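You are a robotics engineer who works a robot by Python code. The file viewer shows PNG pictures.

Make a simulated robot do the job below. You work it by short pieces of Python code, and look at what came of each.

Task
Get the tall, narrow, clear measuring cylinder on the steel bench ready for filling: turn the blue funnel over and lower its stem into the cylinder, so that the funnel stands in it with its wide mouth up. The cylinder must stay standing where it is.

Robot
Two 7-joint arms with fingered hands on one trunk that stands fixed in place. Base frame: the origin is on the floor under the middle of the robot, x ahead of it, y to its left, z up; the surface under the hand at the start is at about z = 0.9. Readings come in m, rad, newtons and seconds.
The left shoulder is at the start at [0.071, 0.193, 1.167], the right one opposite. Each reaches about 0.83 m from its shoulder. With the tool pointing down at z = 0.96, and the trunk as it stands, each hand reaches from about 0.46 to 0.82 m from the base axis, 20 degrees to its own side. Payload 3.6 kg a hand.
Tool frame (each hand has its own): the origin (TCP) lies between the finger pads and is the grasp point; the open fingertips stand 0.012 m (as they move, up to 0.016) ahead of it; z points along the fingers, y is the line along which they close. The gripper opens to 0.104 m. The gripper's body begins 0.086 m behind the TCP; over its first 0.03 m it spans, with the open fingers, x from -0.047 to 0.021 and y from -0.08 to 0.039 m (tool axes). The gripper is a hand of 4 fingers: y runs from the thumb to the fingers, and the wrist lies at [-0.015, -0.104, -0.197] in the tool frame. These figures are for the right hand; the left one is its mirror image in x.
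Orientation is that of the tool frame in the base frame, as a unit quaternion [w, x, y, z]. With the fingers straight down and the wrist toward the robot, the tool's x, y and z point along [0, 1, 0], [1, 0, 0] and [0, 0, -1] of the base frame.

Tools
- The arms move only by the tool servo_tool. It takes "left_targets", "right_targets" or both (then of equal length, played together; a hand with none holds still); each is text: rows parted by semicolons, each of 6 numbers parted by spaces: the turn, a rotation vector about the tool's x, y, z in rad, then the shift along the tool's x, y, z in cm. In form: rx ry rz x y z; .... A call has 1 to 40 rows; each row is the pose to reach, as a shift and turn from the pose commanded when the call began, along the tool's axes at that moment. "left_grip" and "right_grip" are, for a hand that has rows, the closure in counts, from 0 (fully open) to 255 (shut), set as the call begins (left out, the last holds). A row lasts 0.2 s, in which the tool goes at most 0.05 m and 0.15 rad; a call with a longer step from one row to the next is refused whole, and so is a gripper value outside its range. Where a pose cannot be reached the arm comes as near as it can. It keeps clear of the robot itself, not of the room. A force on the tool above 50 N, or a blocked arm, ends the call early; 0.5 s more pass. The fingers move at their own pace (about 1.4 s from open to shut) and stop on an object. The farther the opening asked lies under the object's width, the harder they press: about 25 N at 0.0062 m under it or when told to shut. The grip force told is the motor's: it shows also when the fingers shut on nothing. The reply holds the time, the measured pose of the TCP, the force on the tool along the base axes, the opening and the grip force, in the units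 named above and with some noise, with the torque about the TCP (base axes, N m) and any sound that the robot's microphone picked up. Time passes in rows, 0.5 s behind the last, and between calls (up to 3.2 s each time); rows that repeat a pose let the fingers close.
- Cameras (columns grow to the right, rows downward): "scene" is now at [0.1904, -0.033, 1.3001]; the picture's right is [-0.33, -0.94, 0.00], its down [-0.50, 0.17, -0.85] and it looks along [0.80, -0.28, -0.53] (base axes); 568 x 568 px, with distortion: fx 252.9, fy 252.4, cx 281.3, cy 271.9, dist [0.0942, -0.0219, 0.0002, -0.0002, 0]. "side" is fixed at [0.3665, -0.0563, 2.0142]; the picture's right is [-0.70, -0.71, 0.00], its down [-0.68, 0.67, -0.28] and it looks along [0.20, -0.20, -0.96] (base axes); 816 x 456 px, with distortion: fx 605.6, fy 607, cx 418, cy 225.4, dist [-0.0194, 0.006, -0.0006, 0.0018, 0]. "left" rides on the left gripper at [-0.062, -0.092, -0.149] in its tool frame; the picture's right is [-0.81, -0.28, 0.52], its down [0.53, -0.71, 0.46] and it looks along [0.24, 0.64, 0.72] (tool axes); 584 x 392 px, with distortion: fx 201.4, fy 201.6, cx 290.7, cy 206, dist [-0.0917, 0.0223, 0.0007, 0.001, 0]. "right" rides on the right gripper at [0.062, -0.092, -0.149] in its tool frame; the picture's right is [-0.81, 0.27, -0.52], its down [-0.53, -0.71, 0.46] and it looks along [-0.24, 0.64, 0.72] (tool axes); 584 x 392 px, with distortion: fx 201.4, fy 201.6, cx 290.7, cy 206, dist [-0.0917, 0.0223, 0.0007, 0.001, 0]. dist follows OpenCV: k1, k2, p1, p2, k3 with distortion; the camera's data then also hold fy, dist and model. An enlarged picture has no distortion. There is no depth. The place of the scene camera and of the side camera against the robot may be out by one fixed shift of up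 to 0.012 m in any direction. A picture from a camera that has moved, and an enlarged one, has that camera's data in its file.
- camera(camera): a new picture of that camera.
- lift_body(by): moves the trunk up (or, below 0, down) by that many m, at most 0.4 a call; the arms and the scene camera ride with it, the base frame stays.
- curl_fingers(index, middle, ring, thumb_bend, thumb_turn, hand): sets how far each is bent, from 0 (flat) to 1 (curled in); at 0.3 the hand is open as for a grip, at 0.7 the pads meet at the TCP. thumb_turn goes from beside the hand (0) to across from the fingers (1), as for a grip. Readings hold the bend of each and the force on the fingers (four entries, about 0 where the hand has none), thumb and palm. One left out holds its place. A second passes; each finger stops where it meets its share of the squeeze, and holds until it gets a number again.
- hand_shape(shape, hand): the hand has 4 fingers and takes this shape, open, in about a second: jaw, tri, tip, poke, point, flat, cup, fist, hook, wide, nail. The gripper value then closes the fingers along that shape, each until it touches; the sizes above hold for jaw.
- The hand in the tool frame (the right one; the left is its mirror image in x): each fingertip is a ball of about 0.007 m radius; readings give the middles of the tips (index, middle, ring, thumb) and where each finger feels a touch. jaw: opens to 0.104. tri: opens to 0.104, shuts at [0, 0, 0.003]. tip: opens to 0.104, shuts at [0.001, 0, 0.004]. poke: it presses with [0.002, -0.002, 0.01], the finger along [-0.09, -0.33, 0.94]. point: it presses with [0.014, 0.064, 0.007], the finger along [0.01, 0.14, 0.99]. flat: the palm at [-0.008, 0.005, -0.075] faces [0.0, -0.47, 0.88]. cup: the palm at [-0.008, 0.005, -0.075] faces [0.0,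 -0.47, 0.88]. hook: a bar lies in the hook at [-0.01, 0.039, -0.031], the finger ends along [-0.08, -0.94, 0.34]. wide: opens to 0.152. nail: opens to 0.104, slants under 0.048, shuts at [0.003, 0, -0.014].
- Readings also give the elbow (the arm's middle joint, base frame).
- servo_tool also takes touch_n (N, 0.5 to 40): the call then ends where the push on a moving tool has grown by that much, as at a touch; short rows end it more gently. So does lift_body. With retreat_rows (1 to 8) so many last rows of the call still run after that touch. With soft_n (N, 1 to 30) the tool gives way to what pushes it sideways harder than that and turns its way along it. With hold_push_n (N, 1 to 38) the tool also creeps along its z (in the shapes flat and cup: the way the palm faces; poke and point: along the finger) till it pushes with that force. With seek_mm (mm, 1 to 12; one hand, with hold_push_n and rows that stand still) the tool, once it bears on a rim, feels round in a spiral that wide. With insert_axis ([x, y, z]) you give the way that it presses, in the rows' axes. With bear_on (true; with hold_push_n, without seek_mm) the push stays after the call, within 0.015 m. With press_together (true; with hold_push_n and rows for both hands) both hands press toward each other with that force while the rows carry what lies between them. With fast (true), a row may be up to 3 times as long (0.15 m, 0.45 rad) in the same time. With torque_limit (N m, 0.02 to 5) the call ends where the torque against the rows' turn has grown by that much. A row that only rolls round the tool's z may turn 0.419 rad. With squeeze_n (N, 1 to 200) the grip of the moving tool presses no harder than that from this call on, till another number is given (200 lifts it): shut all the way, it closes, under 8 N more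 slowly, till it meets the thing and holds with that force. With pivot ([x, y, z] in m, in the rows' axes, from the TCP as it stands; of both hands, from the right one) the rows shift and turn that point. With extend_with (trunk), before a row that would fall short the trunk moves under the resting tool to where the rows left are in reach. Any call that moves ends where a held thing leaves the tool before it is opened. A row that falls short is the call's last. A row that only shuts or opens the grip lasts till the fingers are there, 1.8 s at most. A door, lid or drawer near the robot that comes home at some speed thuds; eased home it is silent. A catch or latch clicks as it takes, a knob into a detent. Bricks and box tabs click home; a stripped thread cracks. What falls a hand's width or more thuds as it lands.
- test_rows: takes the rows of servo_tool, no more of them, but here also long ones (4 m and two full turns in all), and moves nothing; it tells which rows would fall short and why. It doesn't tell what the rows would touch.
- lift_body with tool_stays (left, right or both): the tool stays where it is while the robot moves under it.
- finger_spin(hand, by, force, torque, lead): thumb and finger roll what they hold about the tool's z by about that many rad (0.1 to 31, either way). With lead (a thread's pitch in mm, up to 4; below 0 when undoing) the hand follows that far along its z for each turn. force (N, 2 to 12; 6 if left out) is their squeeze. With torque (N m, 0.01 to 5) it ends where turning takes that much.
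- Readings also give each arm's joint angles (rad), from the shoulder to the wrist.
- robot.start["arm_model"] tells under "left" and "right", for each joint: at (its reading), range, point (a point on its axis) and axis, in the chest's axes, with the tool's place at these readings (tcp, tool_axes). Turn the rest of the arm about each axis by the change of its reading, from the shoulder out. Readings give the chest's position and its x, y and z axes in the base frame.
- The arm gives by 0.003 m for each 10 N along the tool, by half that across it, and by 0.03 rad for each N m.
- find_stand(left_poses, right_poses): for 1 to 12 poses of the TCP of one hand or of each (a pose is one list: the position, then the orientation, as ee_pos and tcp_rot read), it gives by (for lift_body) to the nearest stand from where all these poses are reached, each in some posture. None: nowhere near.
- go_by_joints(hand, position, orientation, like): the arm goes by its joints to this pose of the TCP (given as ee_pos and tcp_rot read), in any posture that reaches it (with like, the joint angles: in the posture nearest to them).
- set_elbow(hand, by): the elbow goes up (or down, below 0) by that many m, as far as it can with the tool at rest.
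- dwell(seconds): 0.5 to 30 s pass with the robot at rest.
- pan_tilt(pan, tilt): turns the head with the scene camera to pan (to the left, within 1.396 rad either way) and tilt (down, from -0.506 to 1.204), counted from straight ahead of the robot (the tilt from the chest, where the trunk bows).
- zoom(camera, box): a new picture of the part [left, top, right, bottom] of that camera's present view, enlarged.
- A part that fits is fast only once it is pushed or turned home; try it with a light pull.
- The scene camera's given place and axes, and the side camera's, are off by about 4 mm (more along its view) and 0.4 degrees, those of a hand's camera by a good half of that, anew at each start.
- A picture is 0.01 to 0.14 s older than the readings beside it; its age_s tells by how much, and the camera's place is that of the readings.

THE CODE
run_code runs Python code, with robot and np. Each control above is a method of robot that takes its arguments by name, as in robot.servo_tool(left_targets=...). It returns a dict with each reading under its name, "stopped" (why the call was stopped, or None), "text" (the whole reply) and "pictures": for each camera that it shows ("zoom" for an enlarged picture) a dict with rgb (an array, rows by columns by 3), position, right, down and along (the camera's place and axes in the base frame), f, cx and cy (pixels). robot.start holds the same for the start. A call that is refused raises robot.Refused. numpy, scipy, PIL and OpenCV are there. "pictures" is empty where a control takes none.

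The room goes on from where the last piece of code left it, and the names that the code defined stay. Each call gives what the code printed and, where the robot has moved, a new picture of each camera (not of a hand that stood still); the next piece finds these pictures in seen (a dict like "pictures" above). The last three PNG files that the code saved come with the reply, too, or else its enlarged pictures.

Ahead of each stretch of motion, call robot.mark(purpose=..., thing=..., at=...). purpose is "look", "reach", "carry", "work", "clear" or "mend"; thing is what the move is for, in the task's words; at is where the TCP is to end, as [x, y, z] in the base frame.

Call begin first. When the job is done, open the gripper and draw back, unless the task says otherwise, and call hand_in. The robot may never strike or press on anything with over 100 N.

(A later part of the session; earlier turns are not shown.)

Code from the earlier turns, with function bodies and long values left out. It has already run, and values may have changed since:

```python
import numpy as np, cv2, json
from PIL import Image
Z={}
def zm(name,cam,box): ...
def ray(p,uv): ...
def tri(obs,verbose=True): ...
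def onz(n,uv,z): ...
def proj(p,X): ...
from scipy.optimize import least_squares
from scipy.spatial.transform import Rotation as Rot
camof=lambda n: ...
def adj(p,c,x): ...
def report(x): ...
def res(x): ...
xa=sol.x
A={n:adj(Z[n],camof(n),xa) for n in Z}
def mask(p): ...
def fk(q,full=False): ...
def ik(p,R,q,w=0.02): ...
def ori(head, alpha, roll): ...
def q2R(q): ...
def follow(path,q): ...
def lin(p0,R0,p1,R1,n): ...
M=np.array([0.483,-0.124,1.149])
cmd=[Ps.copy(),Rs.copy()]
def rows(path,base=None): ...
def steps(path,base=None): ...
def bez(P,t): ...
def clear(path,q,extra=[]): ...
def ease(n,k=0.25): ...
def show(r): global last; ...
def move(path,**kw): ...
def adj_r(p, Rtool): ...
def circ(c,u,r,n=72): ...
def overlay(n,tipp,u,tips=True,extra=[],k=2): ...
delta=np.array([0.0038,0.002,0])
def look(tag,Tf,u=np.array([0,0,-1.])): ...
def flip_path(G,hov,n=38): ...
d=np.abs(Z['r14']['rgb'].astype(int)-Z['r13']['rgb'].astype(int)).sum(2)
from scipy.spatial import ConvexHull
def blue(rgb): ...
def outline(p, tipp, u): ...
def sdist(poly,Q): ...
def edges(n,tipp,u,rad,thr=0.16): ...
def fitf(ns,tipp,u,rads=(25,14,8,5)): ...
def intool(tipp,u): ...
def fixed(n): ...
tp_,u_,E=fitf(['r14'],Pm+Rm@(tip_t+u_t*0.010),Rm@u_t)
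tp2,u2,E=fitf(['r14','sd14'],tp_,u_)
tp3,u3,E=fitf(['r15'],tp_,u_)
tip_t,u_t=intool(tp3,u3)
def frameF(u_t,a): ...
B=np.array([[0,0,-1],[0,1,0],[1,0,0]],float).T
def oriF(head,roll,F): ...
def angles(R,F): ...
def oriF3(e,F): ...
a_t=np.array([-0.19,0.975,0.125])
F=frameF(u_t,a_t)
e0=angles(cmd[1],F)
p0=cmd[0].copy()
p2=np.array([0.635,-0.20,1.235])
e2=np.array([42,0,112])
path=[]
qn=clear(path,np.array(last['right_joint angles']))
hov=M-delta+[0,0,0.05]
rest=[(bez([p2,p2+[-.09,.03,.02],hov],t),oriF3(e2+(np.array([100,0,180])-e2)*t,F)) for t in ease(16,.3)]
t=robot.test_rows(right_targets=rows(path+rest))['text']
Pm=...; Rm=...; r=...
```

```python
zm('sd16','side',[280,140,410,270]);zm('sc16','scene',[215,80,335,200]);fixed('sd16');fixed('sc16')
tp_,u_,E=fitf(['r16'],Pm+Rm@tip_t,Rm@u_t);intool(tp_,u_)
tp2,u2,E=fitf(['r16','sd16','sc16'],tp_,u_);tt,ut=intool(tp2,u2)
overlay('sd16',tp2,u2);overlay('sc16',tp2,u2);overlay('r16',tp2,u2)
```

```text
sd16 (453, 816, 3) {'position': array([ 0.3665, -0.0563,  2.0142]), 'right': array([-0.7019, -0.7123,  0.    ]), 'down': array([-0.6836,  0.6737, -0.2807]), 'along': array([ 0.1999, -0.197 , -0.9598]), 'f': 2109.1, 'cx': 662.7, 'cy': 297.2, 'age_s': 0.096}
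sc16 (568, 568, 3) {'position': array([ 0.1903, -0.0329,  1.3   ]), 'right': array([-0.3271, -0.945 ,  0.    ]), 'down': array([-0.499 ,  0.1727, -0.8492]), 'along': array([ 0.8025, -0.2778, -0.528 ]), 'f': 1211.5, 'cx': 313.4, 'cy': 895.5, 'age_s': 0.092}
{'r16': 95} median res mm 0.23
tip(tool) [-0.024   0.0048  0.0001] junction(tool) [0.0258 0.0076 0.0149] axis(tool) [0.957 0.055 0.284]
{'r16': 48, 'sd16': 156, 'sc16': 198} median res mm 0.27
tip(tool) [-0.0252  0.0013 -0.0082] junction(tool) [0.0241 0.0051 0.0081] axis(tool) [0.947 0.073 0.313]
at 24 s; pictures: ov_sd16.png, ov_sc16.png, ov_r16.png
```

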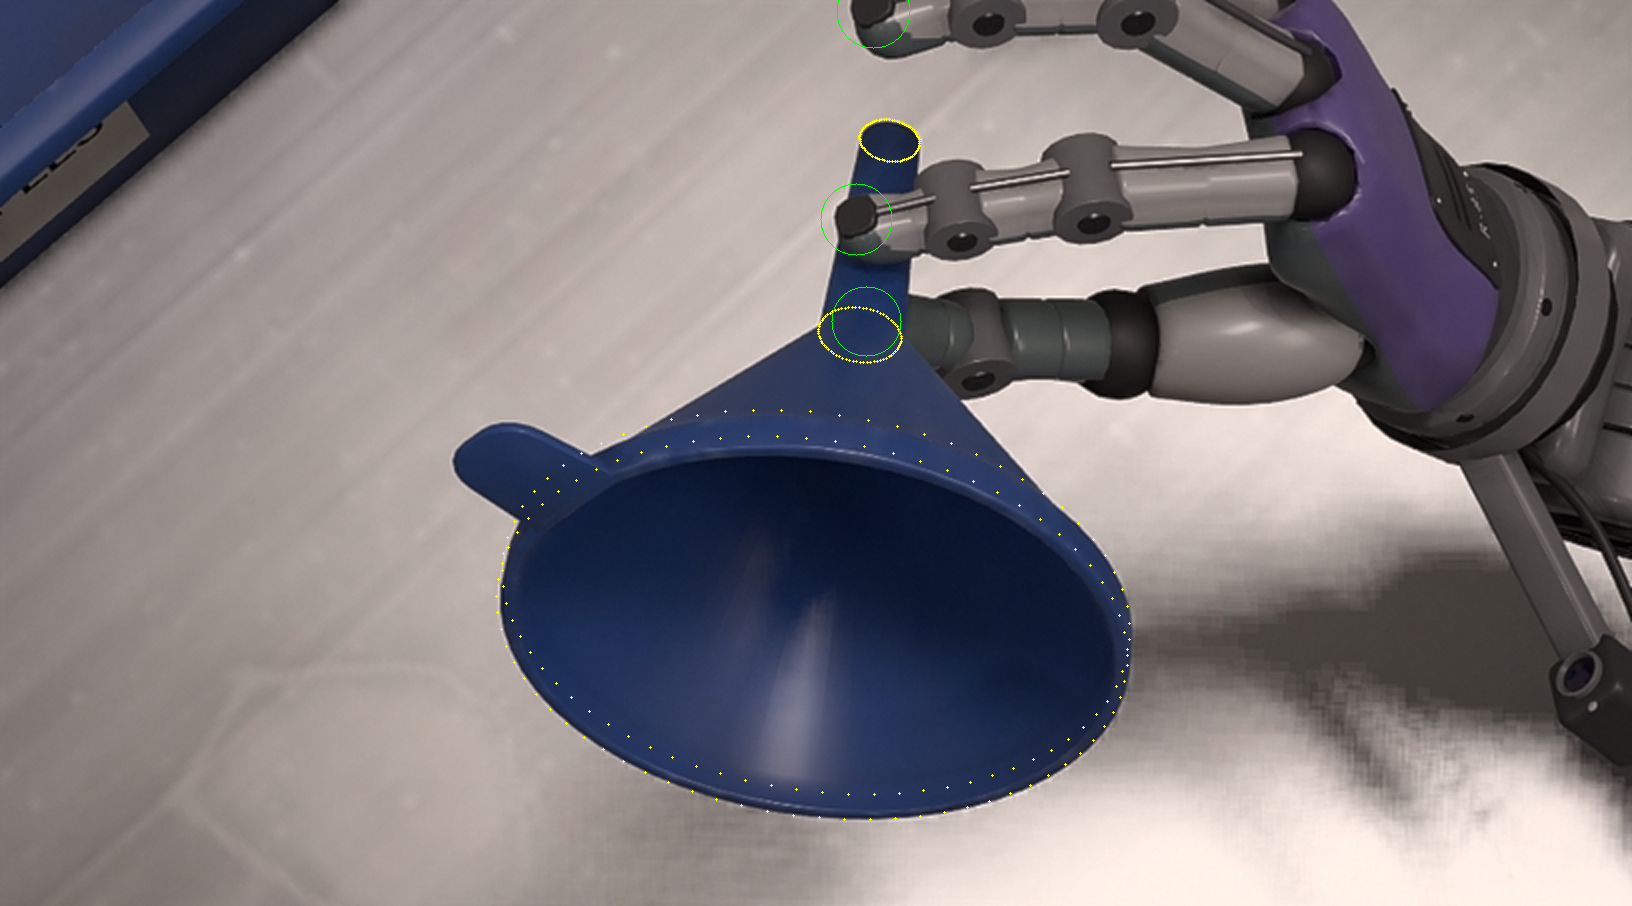

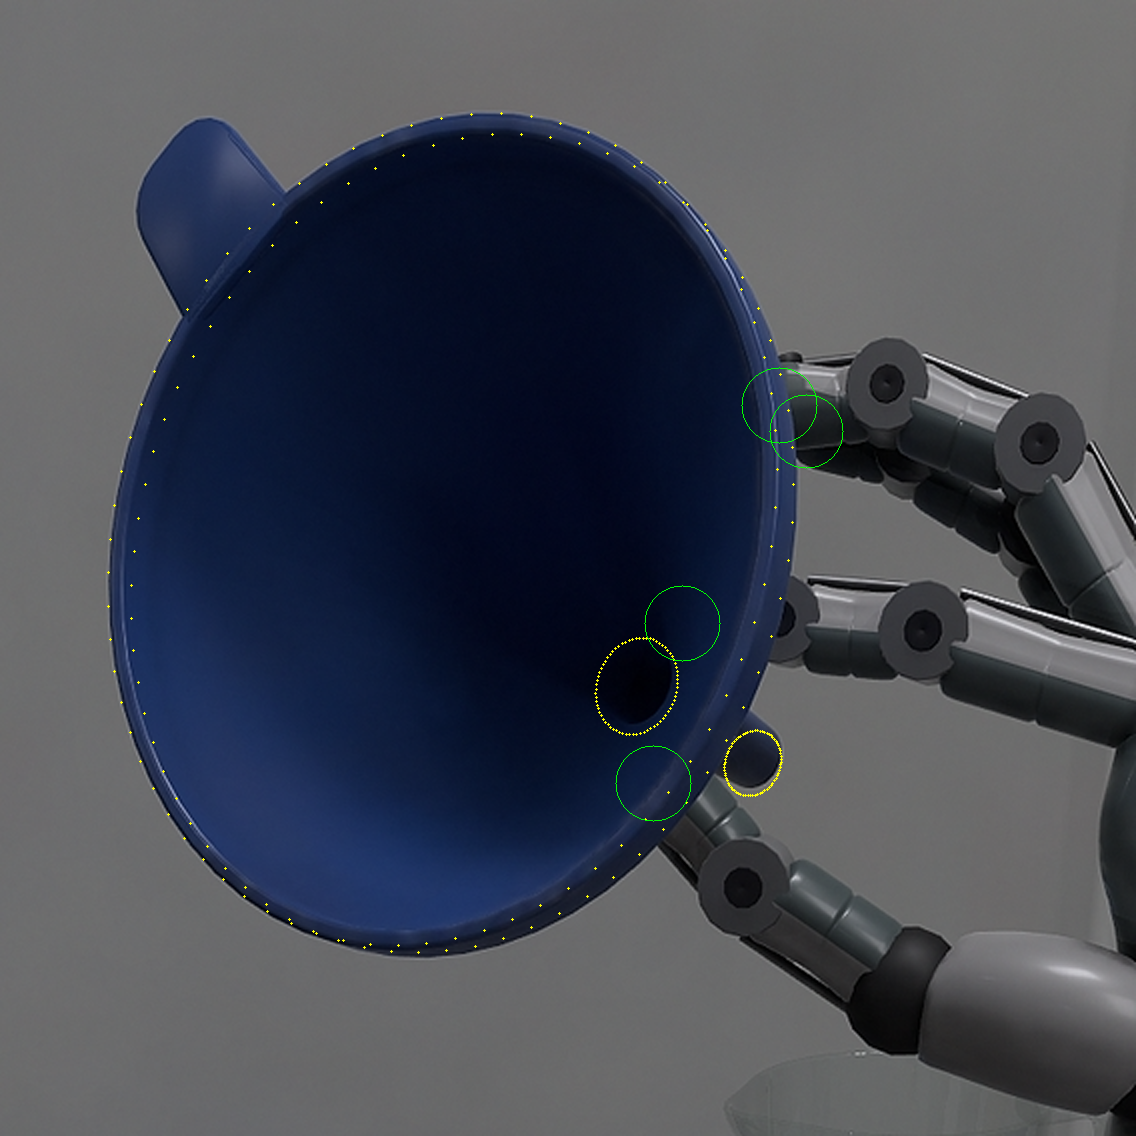

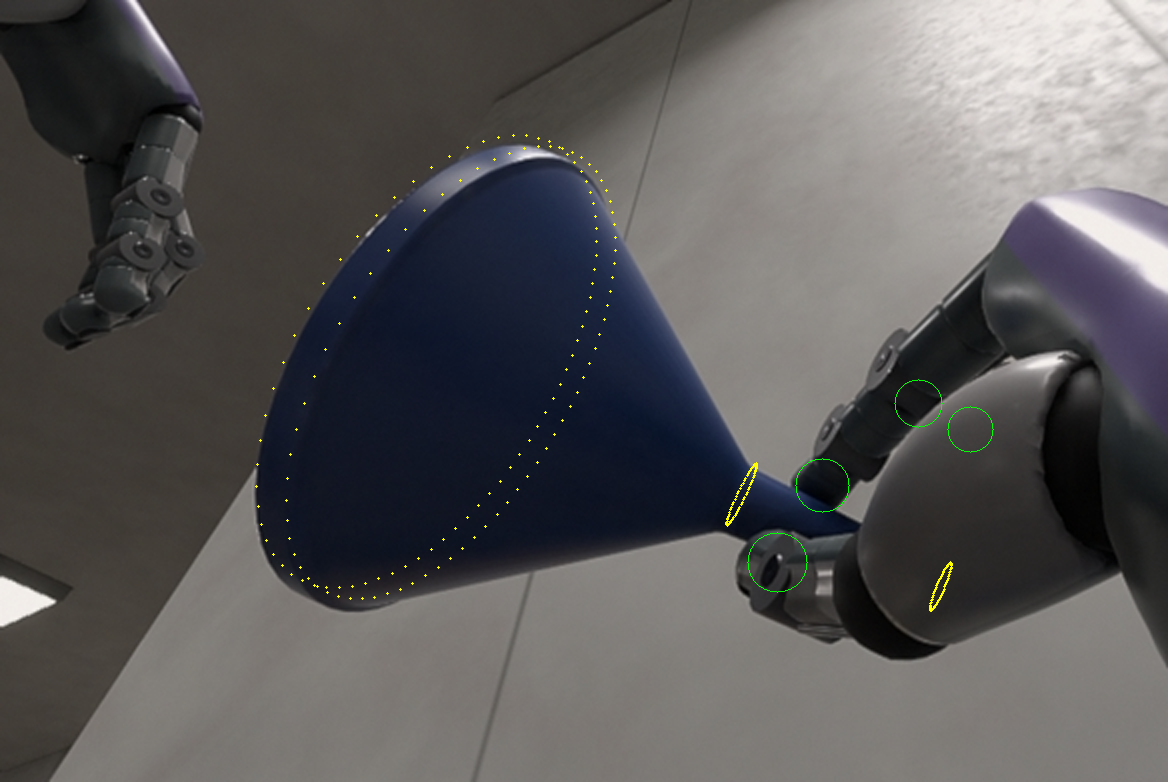

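```python
tip_t,u_t=tt,ut;F=frameF(u_t,a_t)
cmd[0]=np.array(last['right_ee_pos'])
e2=angles(cmd[1],F);e3=np.array([100,0,180.]);R3=oriF3(e3,F);print(e2,R3@u_t)
Mr=np.array([0.4831,-0.1238,1.1491])-delta
hov=Mr+[0,0,0.022]-R3@tip_t;print(hov)
p2=cmd[0].copy()
path=[]
for t in ease(17,.3):
    e=e2+(e3-e2)*min(1,np.sin(min(1,t/0.97)*np.pi/2)*0.35+0.65*t/0.97)
    path.append((bez([p2,p2+[-.07,.025,.02],hov+[.012,-.006,.045],hov],t),oriF3(e,F)))
print(steps(path));clear(path,np.array(last['right_joint angles']),extra=[(tuple(tip_t),.006)])
t=robot.test_rows(right_targets=rows(path+[(hov-[0,0,.043],R3),(hov-[0,.1,.043],R3)]))['text'];print(t)
if 'every row is in reach' in t:
    robot.mark(purpose='carry',thing='blue funnel',at=[float(v) for v in hov])
    r=move(path)
    Rm=q2R(r['right_tcp_rot']);Pm=np.array(r['right_ee_pos'])
    zm('r17','right',[120,110,340,295]);A['r17']=adj_r(Z['r17'],Rm)
    zm('l17','left',[385,180,520,300]);zm('sd17','side',[330,235,460,355]);zm('sc17','scene',[215,125,355,265]);zm('sc17b','scene',[245,195,315,265])
    for n in('l17','sd17','sc17','sc17b'):fixed(n)
    tp2,u2,E=fitf(['l17','sd17','sc17'],Pm+Rm@tip_t,Rm@u_t);tt,ut=intool(tp2,u2)
    print('tip - mouth mm',np.round((tp2-Mr)*1000,1),'axis',np.round(u2,3))
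    mc_=[circ(Mr,np.array([0,0,1.]),.015)]
    for n in('l17','sd17','sc17'):overlay(n,tp2,u2,extra=mc_)
```

```text
[ 42.35471291  -0.16962503 111.59359136] [-1.37774179e-16 -2.90722783e-17  1.00000000e+00]
[ 0.47604799 -0.12589721  1.19741375]
[0.017 0.139]
{'cyl': (np.float64(0.015), 16, 7), 'bottle': (np.float64(0.169), 0, 11), 'bk1': (np.float64(0.066), 0, 11), 'bk2': (np.float64(0.174), 0, 18), 'table': (np.float64(0.124), 0, 11)} end q [-0.5   1.85  0.73  2.17  1.38  0.62  1.86]
every row is in reach
right fingertips at the last pose, as now bent (base frame): [[0.493, -0.224, 1.165], [0.535, -0.221, 1.15], [0.536, -0.22, 1.133], [0.466, -0.229, 1.166]]
stopped None
t: 27.4
right_ee_pos: [0.4755, -0.1262, 1.1983]
right_tcp_rot: [-0.558, 0.395, 0.433, 0.587]
right_wrist_force: [-0.1, 0.3, -0.7]
right_moment: [0.04, 0.0, 0.04]
right_width: 0.0128
right_gripper_force: 4.8
right_shape: fingers
right_bend: [0.58, 0.3, 0.3, 0.69, 0.96]
right_finger forces: [4.6, 0.1, 0.0, 0.0, 4.6, 0.0]
right_fingertips: [[0.0064, 0.0185, 0.0066], [-0.0113, 0.0592, 0.0038], [-0.028, 0.0591, 0.0004], [0.0112, -0.0088, 0.0028]]
right_touch: [[0.0073, 0.0122, 0.0059], -, -, [0.0102, -0.003, 0.0039]]
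right_joint angles: [-0.576, 1.817, 0.824, 2.171, 1.339, 0.585, 1.892]
right_elbow: [0.1644, -0.4887, 1.1959]
right joints allow a turn about the tool's z of: [0.175, -5.585]
trunk travel left (down, up): [-0.4, 0.136]
chest position: [0.0536, -0.0006, 1.1755]
chest axes: [[0.8807, 0.0, -0.4736], [0.0, 1.0, 0.0], [0.4736, 0.0, 0.8807]]
head pan, tilt: [-0.333, 0.557]
pose error mm [-0.5 -0.3  0.9] deg [-0.05  0.33  0.18]
r17 (391, 584, 3) {'position': array([ 0.382 , -0.2883,  1.203 ]), 'right': array([ 0.3385, -0.237 , -0.9107]), 'down': array([-0.6856,  0.6009, -0.4112]), 'along': array([0.6445, 0.7635, 0.041 ]), 'f': 394.4, 'cx': 423.7, 'cy': 203.7, 'age_s': 0.077}
l17 (391, 584, 3) {'position': array([ 0.3922, -0.0243,  1.5231]), 'right': array([-0.2749, -0.8105, -0.5173]), 'down': array([-0.713 ,  0.5328, -0.4559]), 'along': array([ 0.6451,  0.2435, -0.7242]), 'f': 599.5, 'cx': -225.6, 'cy': 85.2, 'age_s': 0.07}
sd17 (453, 816, 3) {'position': array([ 0.3665, -0.0563,  2.0142]), 'right': array([-0.7019, -0.7123,  0.    ]), 'down': array([-0.6836,  0.6737, -0.2807]), 'along': array([ 0.1999, -0.197 , -0.9598]), 'f': 2284.2, 'cx': 495.2, 'cy': -36.1, 'age_s': 0.097}
sc17 (568, 568, 3) {'position': array([ 0.1905, -0.033 ,  1.2999]), 'right': array([-0.3271, -0.945 ,  0.    ]), 'down': array([-0.4991,  0.1727, -0.8491]), 'along': array([ 0.8024, -0.2777, -0.5282]), 'f': 1033.6, 'cx': 269.0, 'cy': 590.7, 'age_s': 0.092}
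sc17b (568, 568, 3) {'position': array([ 0.1905, -0.033 ,  1.2999]), 'right': array([-0.3271, -0.945 ,  0.    ]), 'down': array([-0.4991,  0.1727, -0.8491]), 'along': array([ 0.8024, -0.2777, -0.5282]), 'f': 2055.9, 'cx': 294.3, 'cy': 622.5, 'age_s': 0.092}
{'l17': 94, 'sd17': 113, 'sc17': 170} median res mm 0.17
tip(tool) [-0.0239 -0.0052 -0.0062] junction(tool) [0.0247 0.0012 0.011 ] axis(tool) [0.936 0.122 0.331]
tip - mouth mm [-7.3  1.2 24.3] axis [0.055 0.021 0.998]
at 27 s; pictures: scene, right, side, ov_l17.png, ov_sd17.png, ov_sc17.png
```

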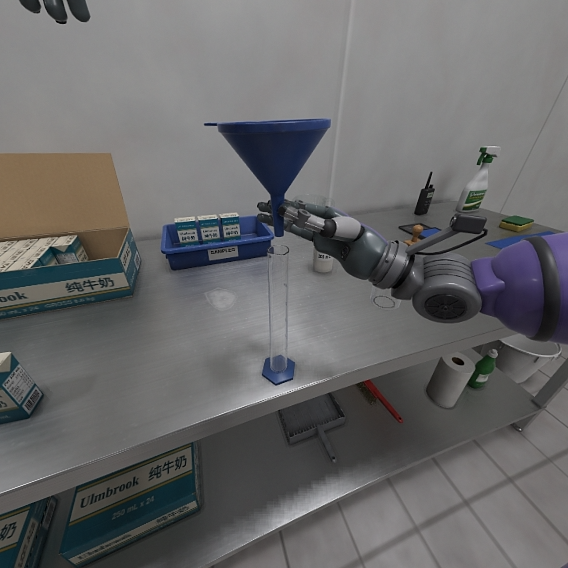

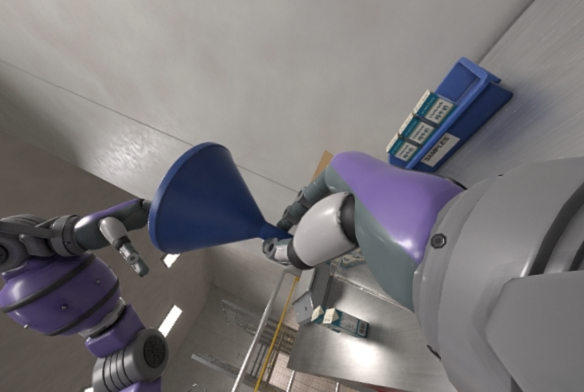

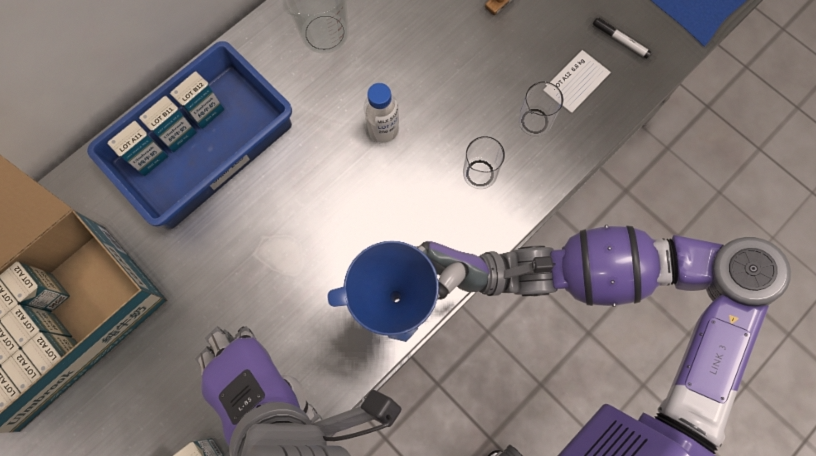

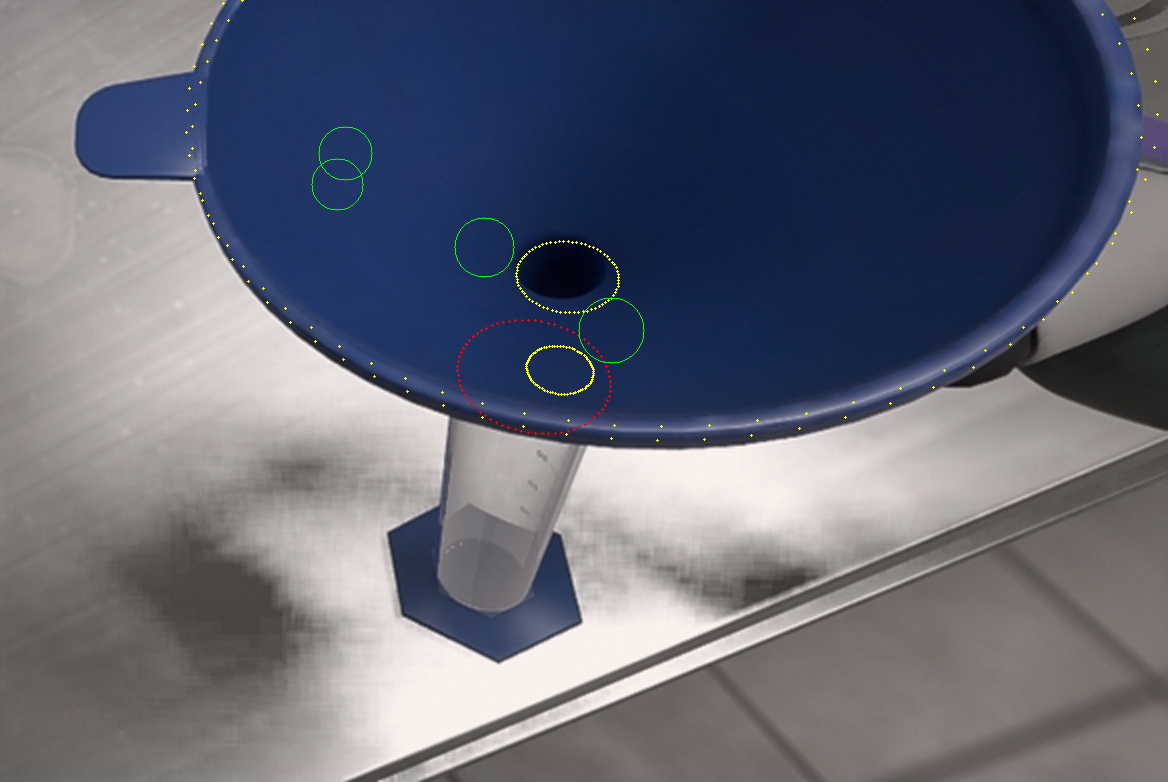

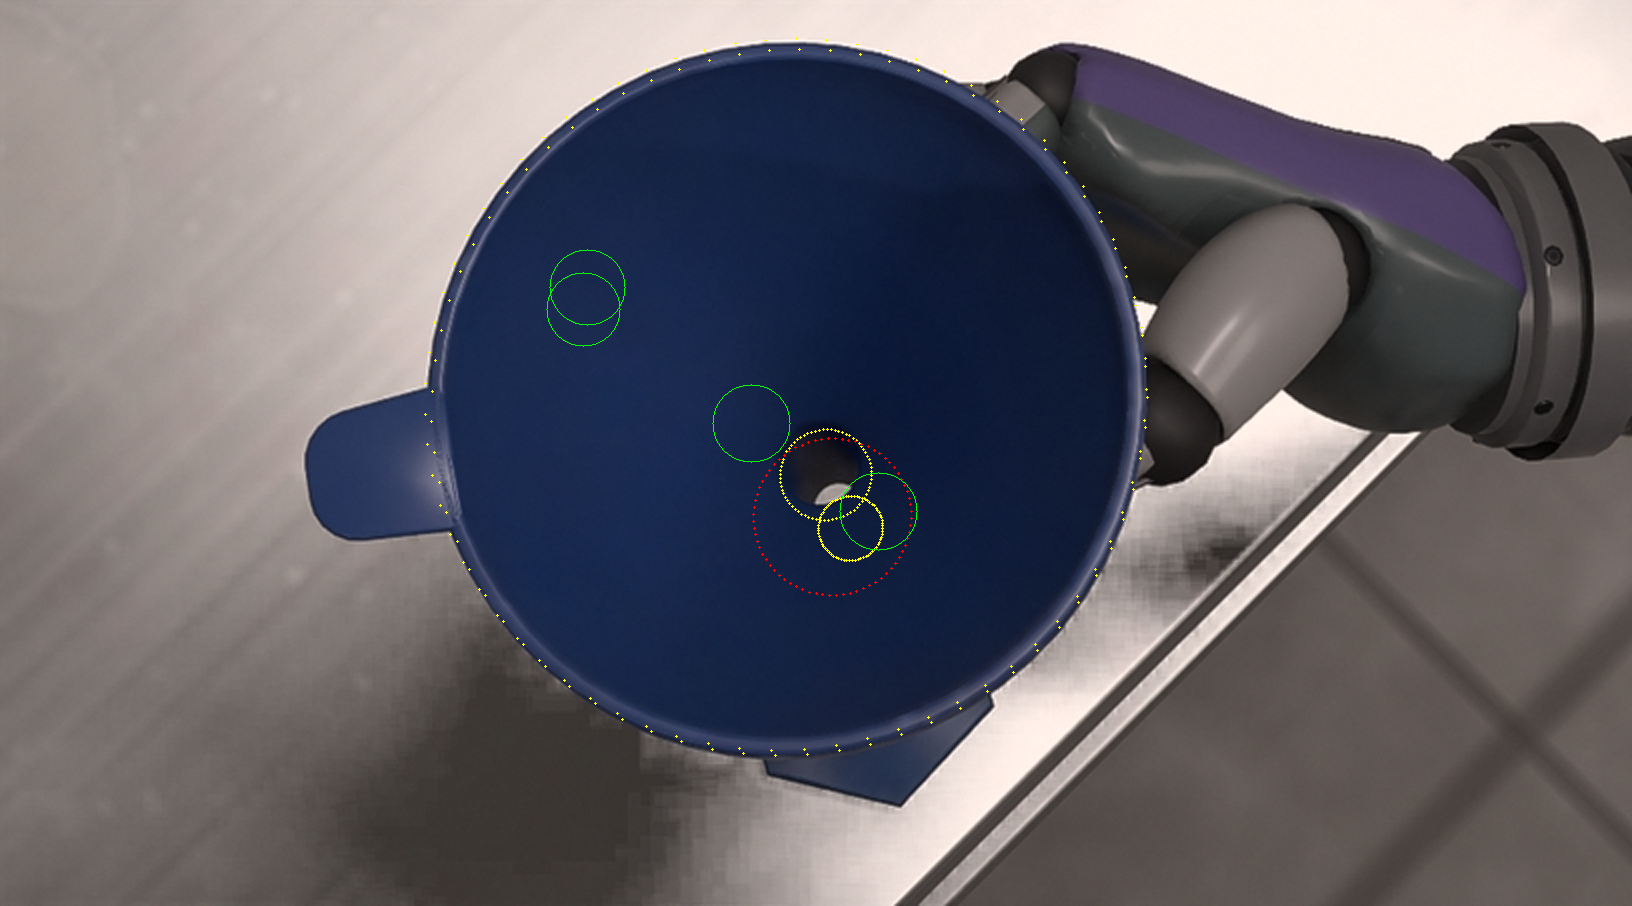

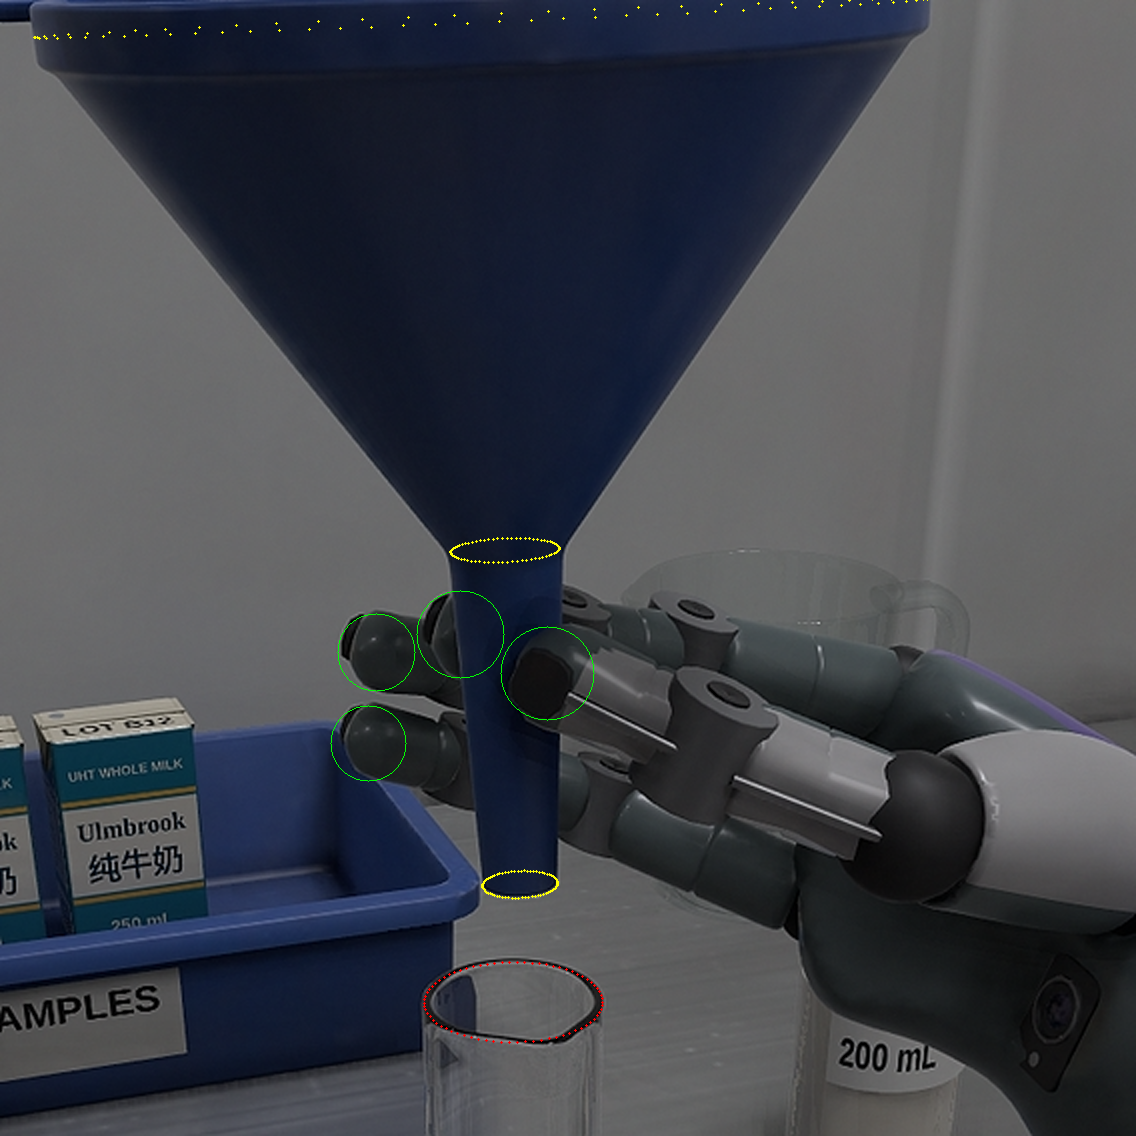

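```python
zm('sd18','side',[365,275,430,320]);zm('l18','left',[385,140,560,290]);zm('sc18','scene',[195,105,345,255])
for n in('sd18','l18','sc18'):fixed(n)
im=Z['sd18']['rgb'][130:330,280:560].astype(float)
im=np.clip((im/255)**0.5*255,0,255).astype(np.uint8)
Image.fromarray(cv2.resize(im,None,fx=4,fy=4,interpolation=cv2.INTER_CUBIC)).save('bore.png')
tp3,u3,E=fitf(['l18','sd17','sc18'],tp2,u2,rads=(10,6,5));intool(tp3,u3)
print('tip - mouth mm',np.round((tp3-Mr)*1000,1),'axis',np.round(u3,3))
tp4,u4,E=fitf(['r17'],tp2,u2);intool(tp4,u4)
print('right only: tip - mouth mm',np.round((tp4-Mr)*1000,1),'axis',np.round(u4,3))
overlay('sc18',tp3,u3,tips=False,extra=mc_);overlay('l18',tp3,u3,tips=False,extra=mc_)
print((proj(A['sd18'],np.array([tp3,tp3+.052*u3,Mr]))-[280,130])*4)
```

```text
sd18 (453, 816, 3) {'position': array([ 0.3665, -0.0563,  2.0142]), 'right': array([-0.7019, -0.7123,  0.    ]), 'down': array([-0.6836,  0.6737, -0.2807]), 'along': array([ 0.1999, -0.197 , -0.9598]), 'f': 6089.9, 'cx': 614.6, 'cy': -497.8, 'age_s': 0.097}
l18 (391, 584, 3) {'position': array([ 0.3922, -0.0243,  1.5231]), 'right': array([-0.2749, -0.8105, -0.5173]), 'down': array([-0.713 ,  0.5328, -0.4559]), 'along': array([ 0.6451,  0.2435, -0.7242]), 'f': 479.1, 'cx': -174.2, 'cy': 173.1, 'age_s': 0.07}
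sc18 (568, 568, 3) {'position': array([ 0.1905, -0.033 ,  1.2999]), 'right': array([-0.3271, -0.945 ,  0.    ]), 'down': array([-0.4991,  0.1727, -0.8491]), 'along': array([ 0.8024, -0.2777, -0.5282]), 'f': 966.2, 'cx': 326.1, 'cy': 624.6, 'age_s': 0.092}
{'l18': 148, 'sd17': 108, 'sc18': 208} median res mm 0.39
tip(tool) [-0.0253 -0.0033 -0.0069] junction(tool) [0.0234 0.0024 0.0105] axis(tool) [0.936 0.11  0.335]
tip - mouth mm [-5.3  1.  22.9] axis [0.043 0.025 0.999]
{'r17': 108} median res mm 0.09
tip(tool) [-0.0238  0.0038 -0.0034] junction(tool) [0.0252 0.0076 0.0135] axis(tool) [0.943 0.073 0.325]
right only: tip - mouth mm [ 1.6  3.8 25.8] axis [0.005 0.013 1.   ]
[[555.226405   647.6983614 ]
 [429.57401827 377.81929966]
 [491.39904187 622.79964332]]
at 27 s; pictures: bore.png, ov_sc18.png, ov_l18.png
```

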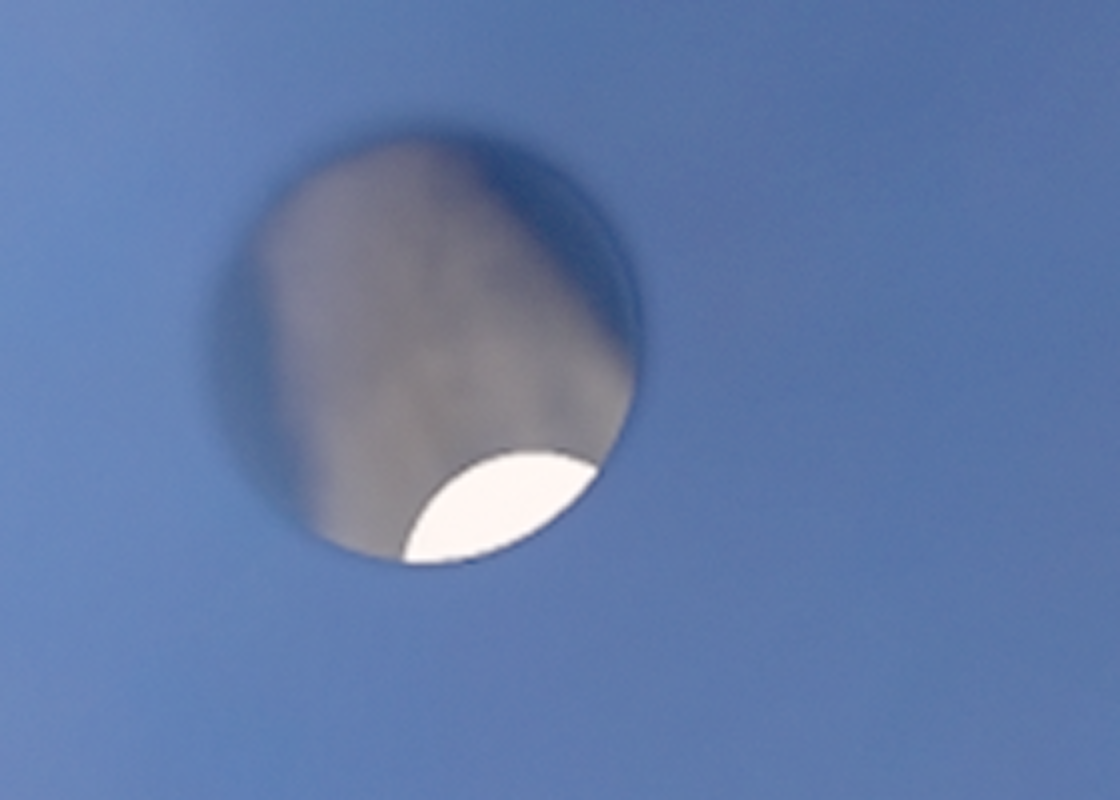

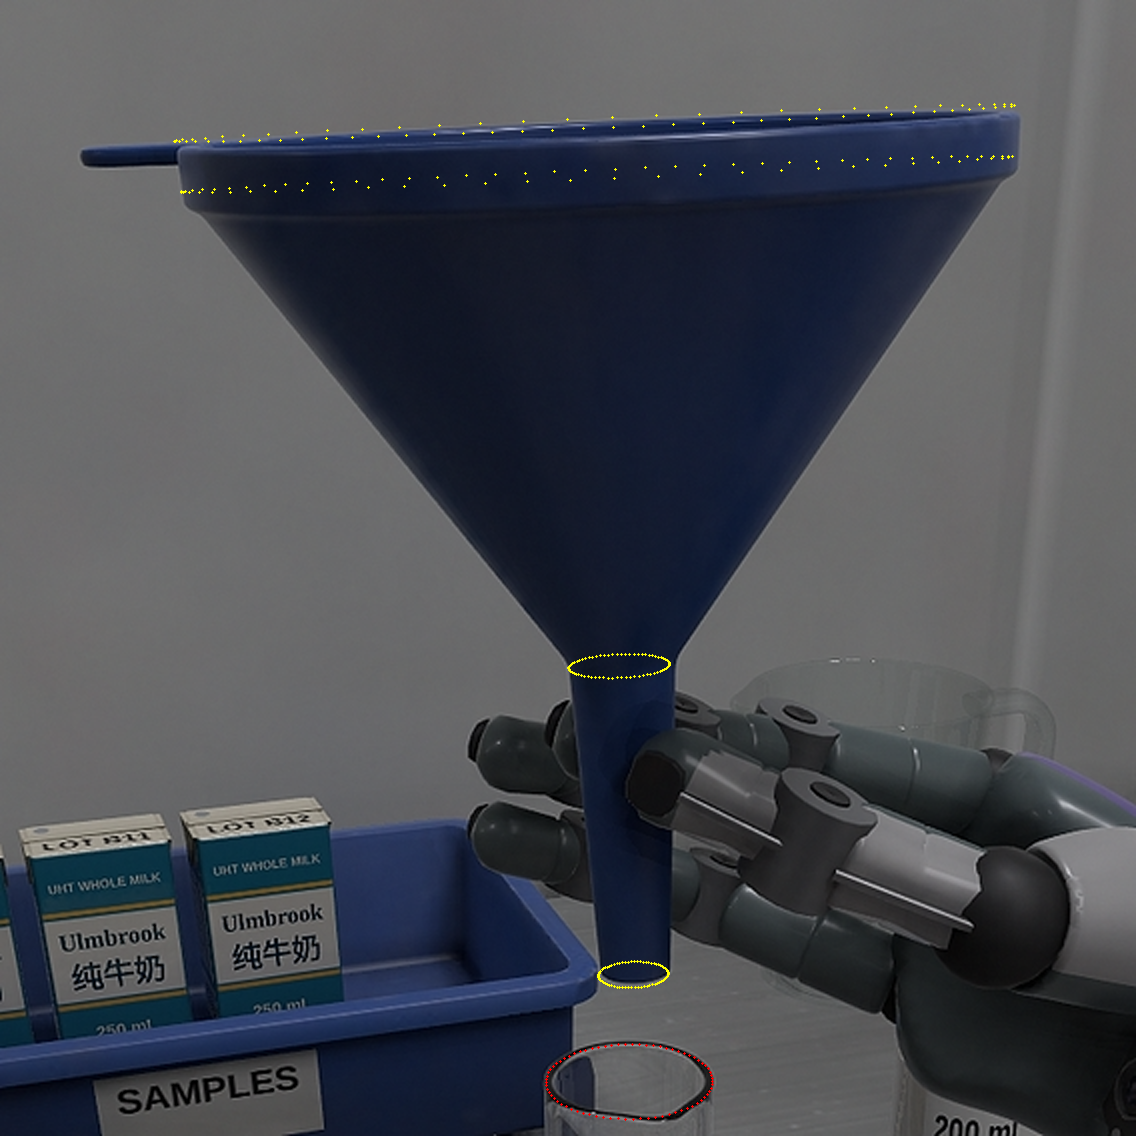

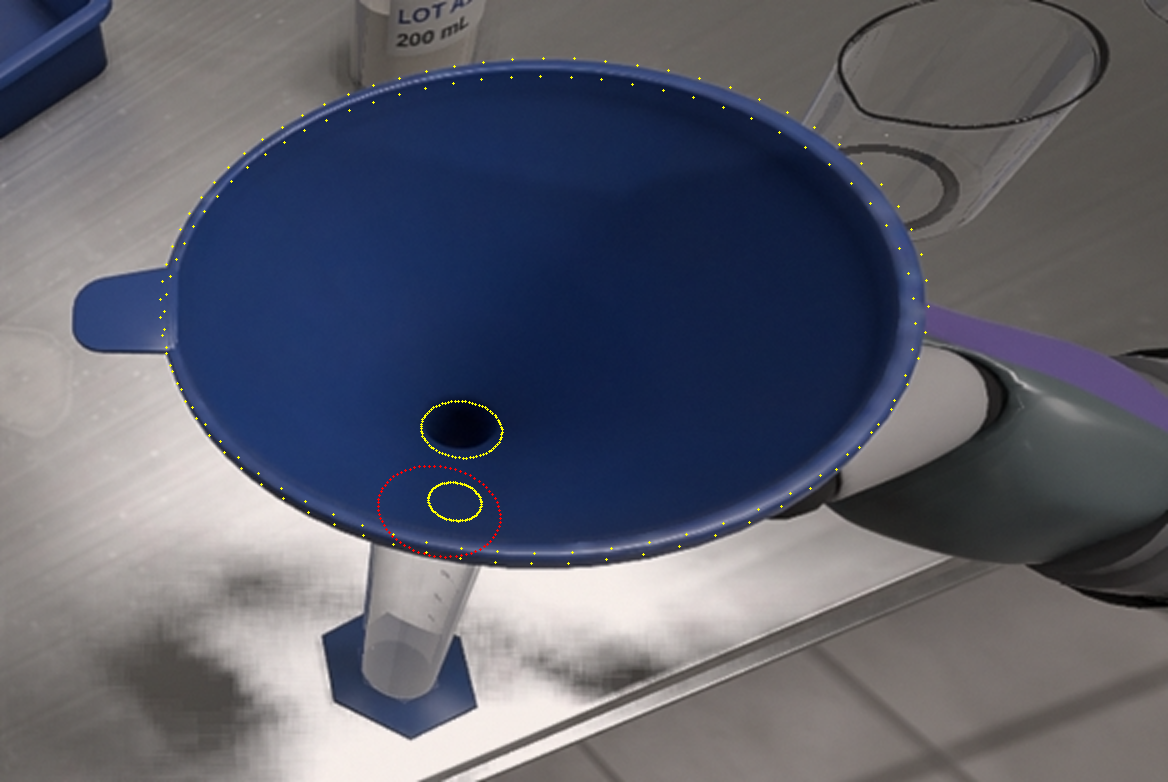

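```python
b=lambda x,y:((x+.5)/4-.5+280,(y+.5)/4-.5+130)
tipw=tri([(A['sd18'],b(530,578)),(A['sc17'],(259.8,441.5))])
junw=tri([(A['sd18'],b(422,347)),(A['sc17'],(253.3,274.5)),(A['l18'],(230.7,213.3))])
uw=(junw-tipw)/np.linalg.norm(junw-tipw)
print('tip - mouth',np.round((tipw-Mr)*1000,1),'throat - mouth',np.round((junw-Mr)*1000,1),'axis',np.round(uw,3))
intool(tipw,uw)
overlay('sc17b',tipw,uw,extra=mc_)
```

```text
[ 0.4764 -0.126   1.1714] [array([ 0. ,  0.1, -0. ]), array([-0. , -0.1,  0. ])]
[ 0.4766 -0.1241  1.2247] [array([0.4, 0.1, 0.1]), array([-0.1, -0.3,  0.1]), array([-0.4,  0.2, -0.2])]
tip - mouth [-2.9 -0.2 22.3] throat - mouth [-2.7  1.7 75.6] axis [0.003 0.036 0.999]
tip(tool) [-0.0256 -0.0009 -0.0083] junction(tool) [0.023  0.0028 0.0098] axis(tool) [0.935 0.07  0.347]
at 27 s; pictures: ov_sc17b.png
```

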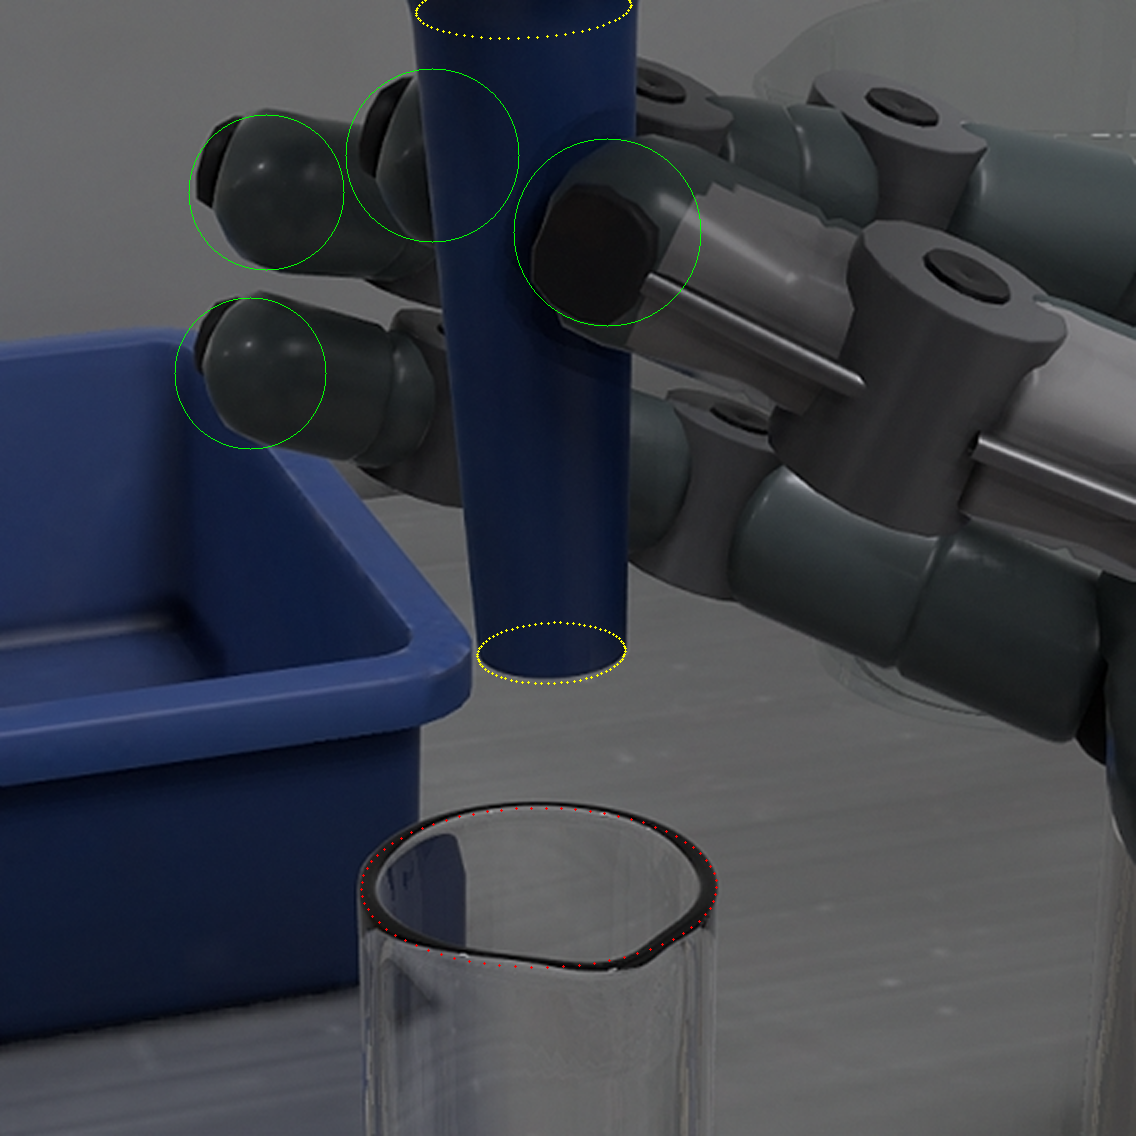

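```python
Rm=q2R(last['right_tcp_rot']);Pm=np.array(last['right_ee_pos'])
ucur=0.7*uw+0.3*u3;ucur/=np.linalg.norm(ucur);ucur[0]=0.005
rv=np.cross(ucur,[0,0,1.]);dR=Rot.from_rotvec(rv)
goal=Mr+[0.0015,0,-0.0215]
cmd[0]=Pm.copy();R0c=cmd[1].copy()
path=[]
for t in ease(9,.35):
    w=min(1,t/0.35);w=3*w*w-2*w**3
    Rr=Rot.from_rotvec(rv*w).as_matrix()
    tipn=np.r_[tipw[:2]+(goal[:2]-tipw[:2])*w,tipw[2]+(goal[2]-tipw[2])*t]
    path.append((tipn+Rr@(Pm-tipw),Rr@R0c))
print(steps(path),path[-1][0])
robot.mark(purpose='carry',thing='blue funnel',at=[float(v) for v in path[-1][0]])
r=move(path)
zm('sd19','side',[365,275,430,320]);zm('sc19','scene',[240,195,320,275]);zm('sc19b','scene',[135,115,425,405])
for n in('sd19','sc19','sc19b'):fixed(n)
im=Z['sd19']['rgb'][130:330,280:560].astype(float)
im=np.clip((im/255)**0.5*255,0,255).astype(np.uint8)
Image.fromarray(cv2.resize(im,None,fx=4,fy=4,interpolation=cv2.INTER_CUBIC)).save('bore.png')
overlay('sc19',goal,np.array([0,0,1.]),extra=mc_)
```

```text
[0.007 0.018] [ 0.47975291 -0.12686863  1.15448197]
stopped None
t: 29.5
right_ee_pos: [0.4791, -0.128, 1.1547]
right_tcp_rot: [-0.563, 0.386, 0.425, 0.594]
right_wrist_force: [-0.7, 0.3, -0.4]
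right_moment: [0.0, 0.02, 0.03]
right_width: 0.0128
right_gripper_force: 5.0
right_shape: fingers
right_bend: [0.58, 0.3, 0.3, 0.69, 0.96]
right_finger forces: [4.6, 0.0, 0.0, 0.1, 4.6, 0.0]
right_fingertips: [[0.0064, 0.0185, 0.0066], [-0.0113, 0.0592, 0.0038], [-0.028, 0.0591, 0.0004], [0.0112, -0.0088, 0.0028]]
right_touch: [[0.0067, 0.013, 0.0058], -, -, [0.0097, -0.0028, 0.0042]]
right_joint angles: [-0.691, 1.874, 0.785, 2.121, 1.34, 0.74, 1.827]
right_elbow: [0.1858, -0.4842, 1.1867]
right joints allow a turn about the tool's z of: [0.873, -5.585]
trunk travel left (down, up): [-0.4, 0.136]
chest position: [0.0536, -0.0009, 1.1727]
chest axes: [[0.8782, 0.0, -0.4783], [0.0, 1.0, 0.0], [0.4783, 0.0, 0.8782]]
head pan, tilt: [-0.333, 0.557]
pose error mm [-0.7 -1.1  0.2] deg [-0.25  0.45  0.17]
sd19 (453, 816, 3) {'position': array([ 0.3665, -0.0563,  2.0142]), 'right': array([-0.7019, -0.7123,  0.    ]), 'down': array([-0.6836,  0.6737, -0.2807]), 'along': array([ 0.1999, -0.197 , -0.9598]), 'f': 6089.9, 'cx': 614.6, 'cy': -497.8, 'age_s': 0.087}
sc19 (568, 568, 3) {'position': array([ 0.1916, -0.033 ,  1.2958]), 'right': array([-0.327, -0.945,  0.   ]), 'down': array([-0.4992,  0.1727, -0.8491]), 'along': array([ 0.8024, -0.2777, -0.5282]), 'f': 1800.1, 'cx': 293.0, 'cy': 544.7, 'age_s': 0.083}
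sc19b (568, 568, 3) {'position': array([ 0.1916, -0.033 ,  1.2958]), 'right': array([-0.327, -0.945,  0.   ]), 'down': array([-0.4992,  0.1727, -0.8491]), 'along': array([ 0.8024, -0.2777, -0.5282]), 'f': 508.1, 'cx': 286.2, 'cy': 306.2, 'age_s': 0.083}
at 30 s; pictures: scene, right, side, sc19b.png, bore.png, ov_sc19.png
```

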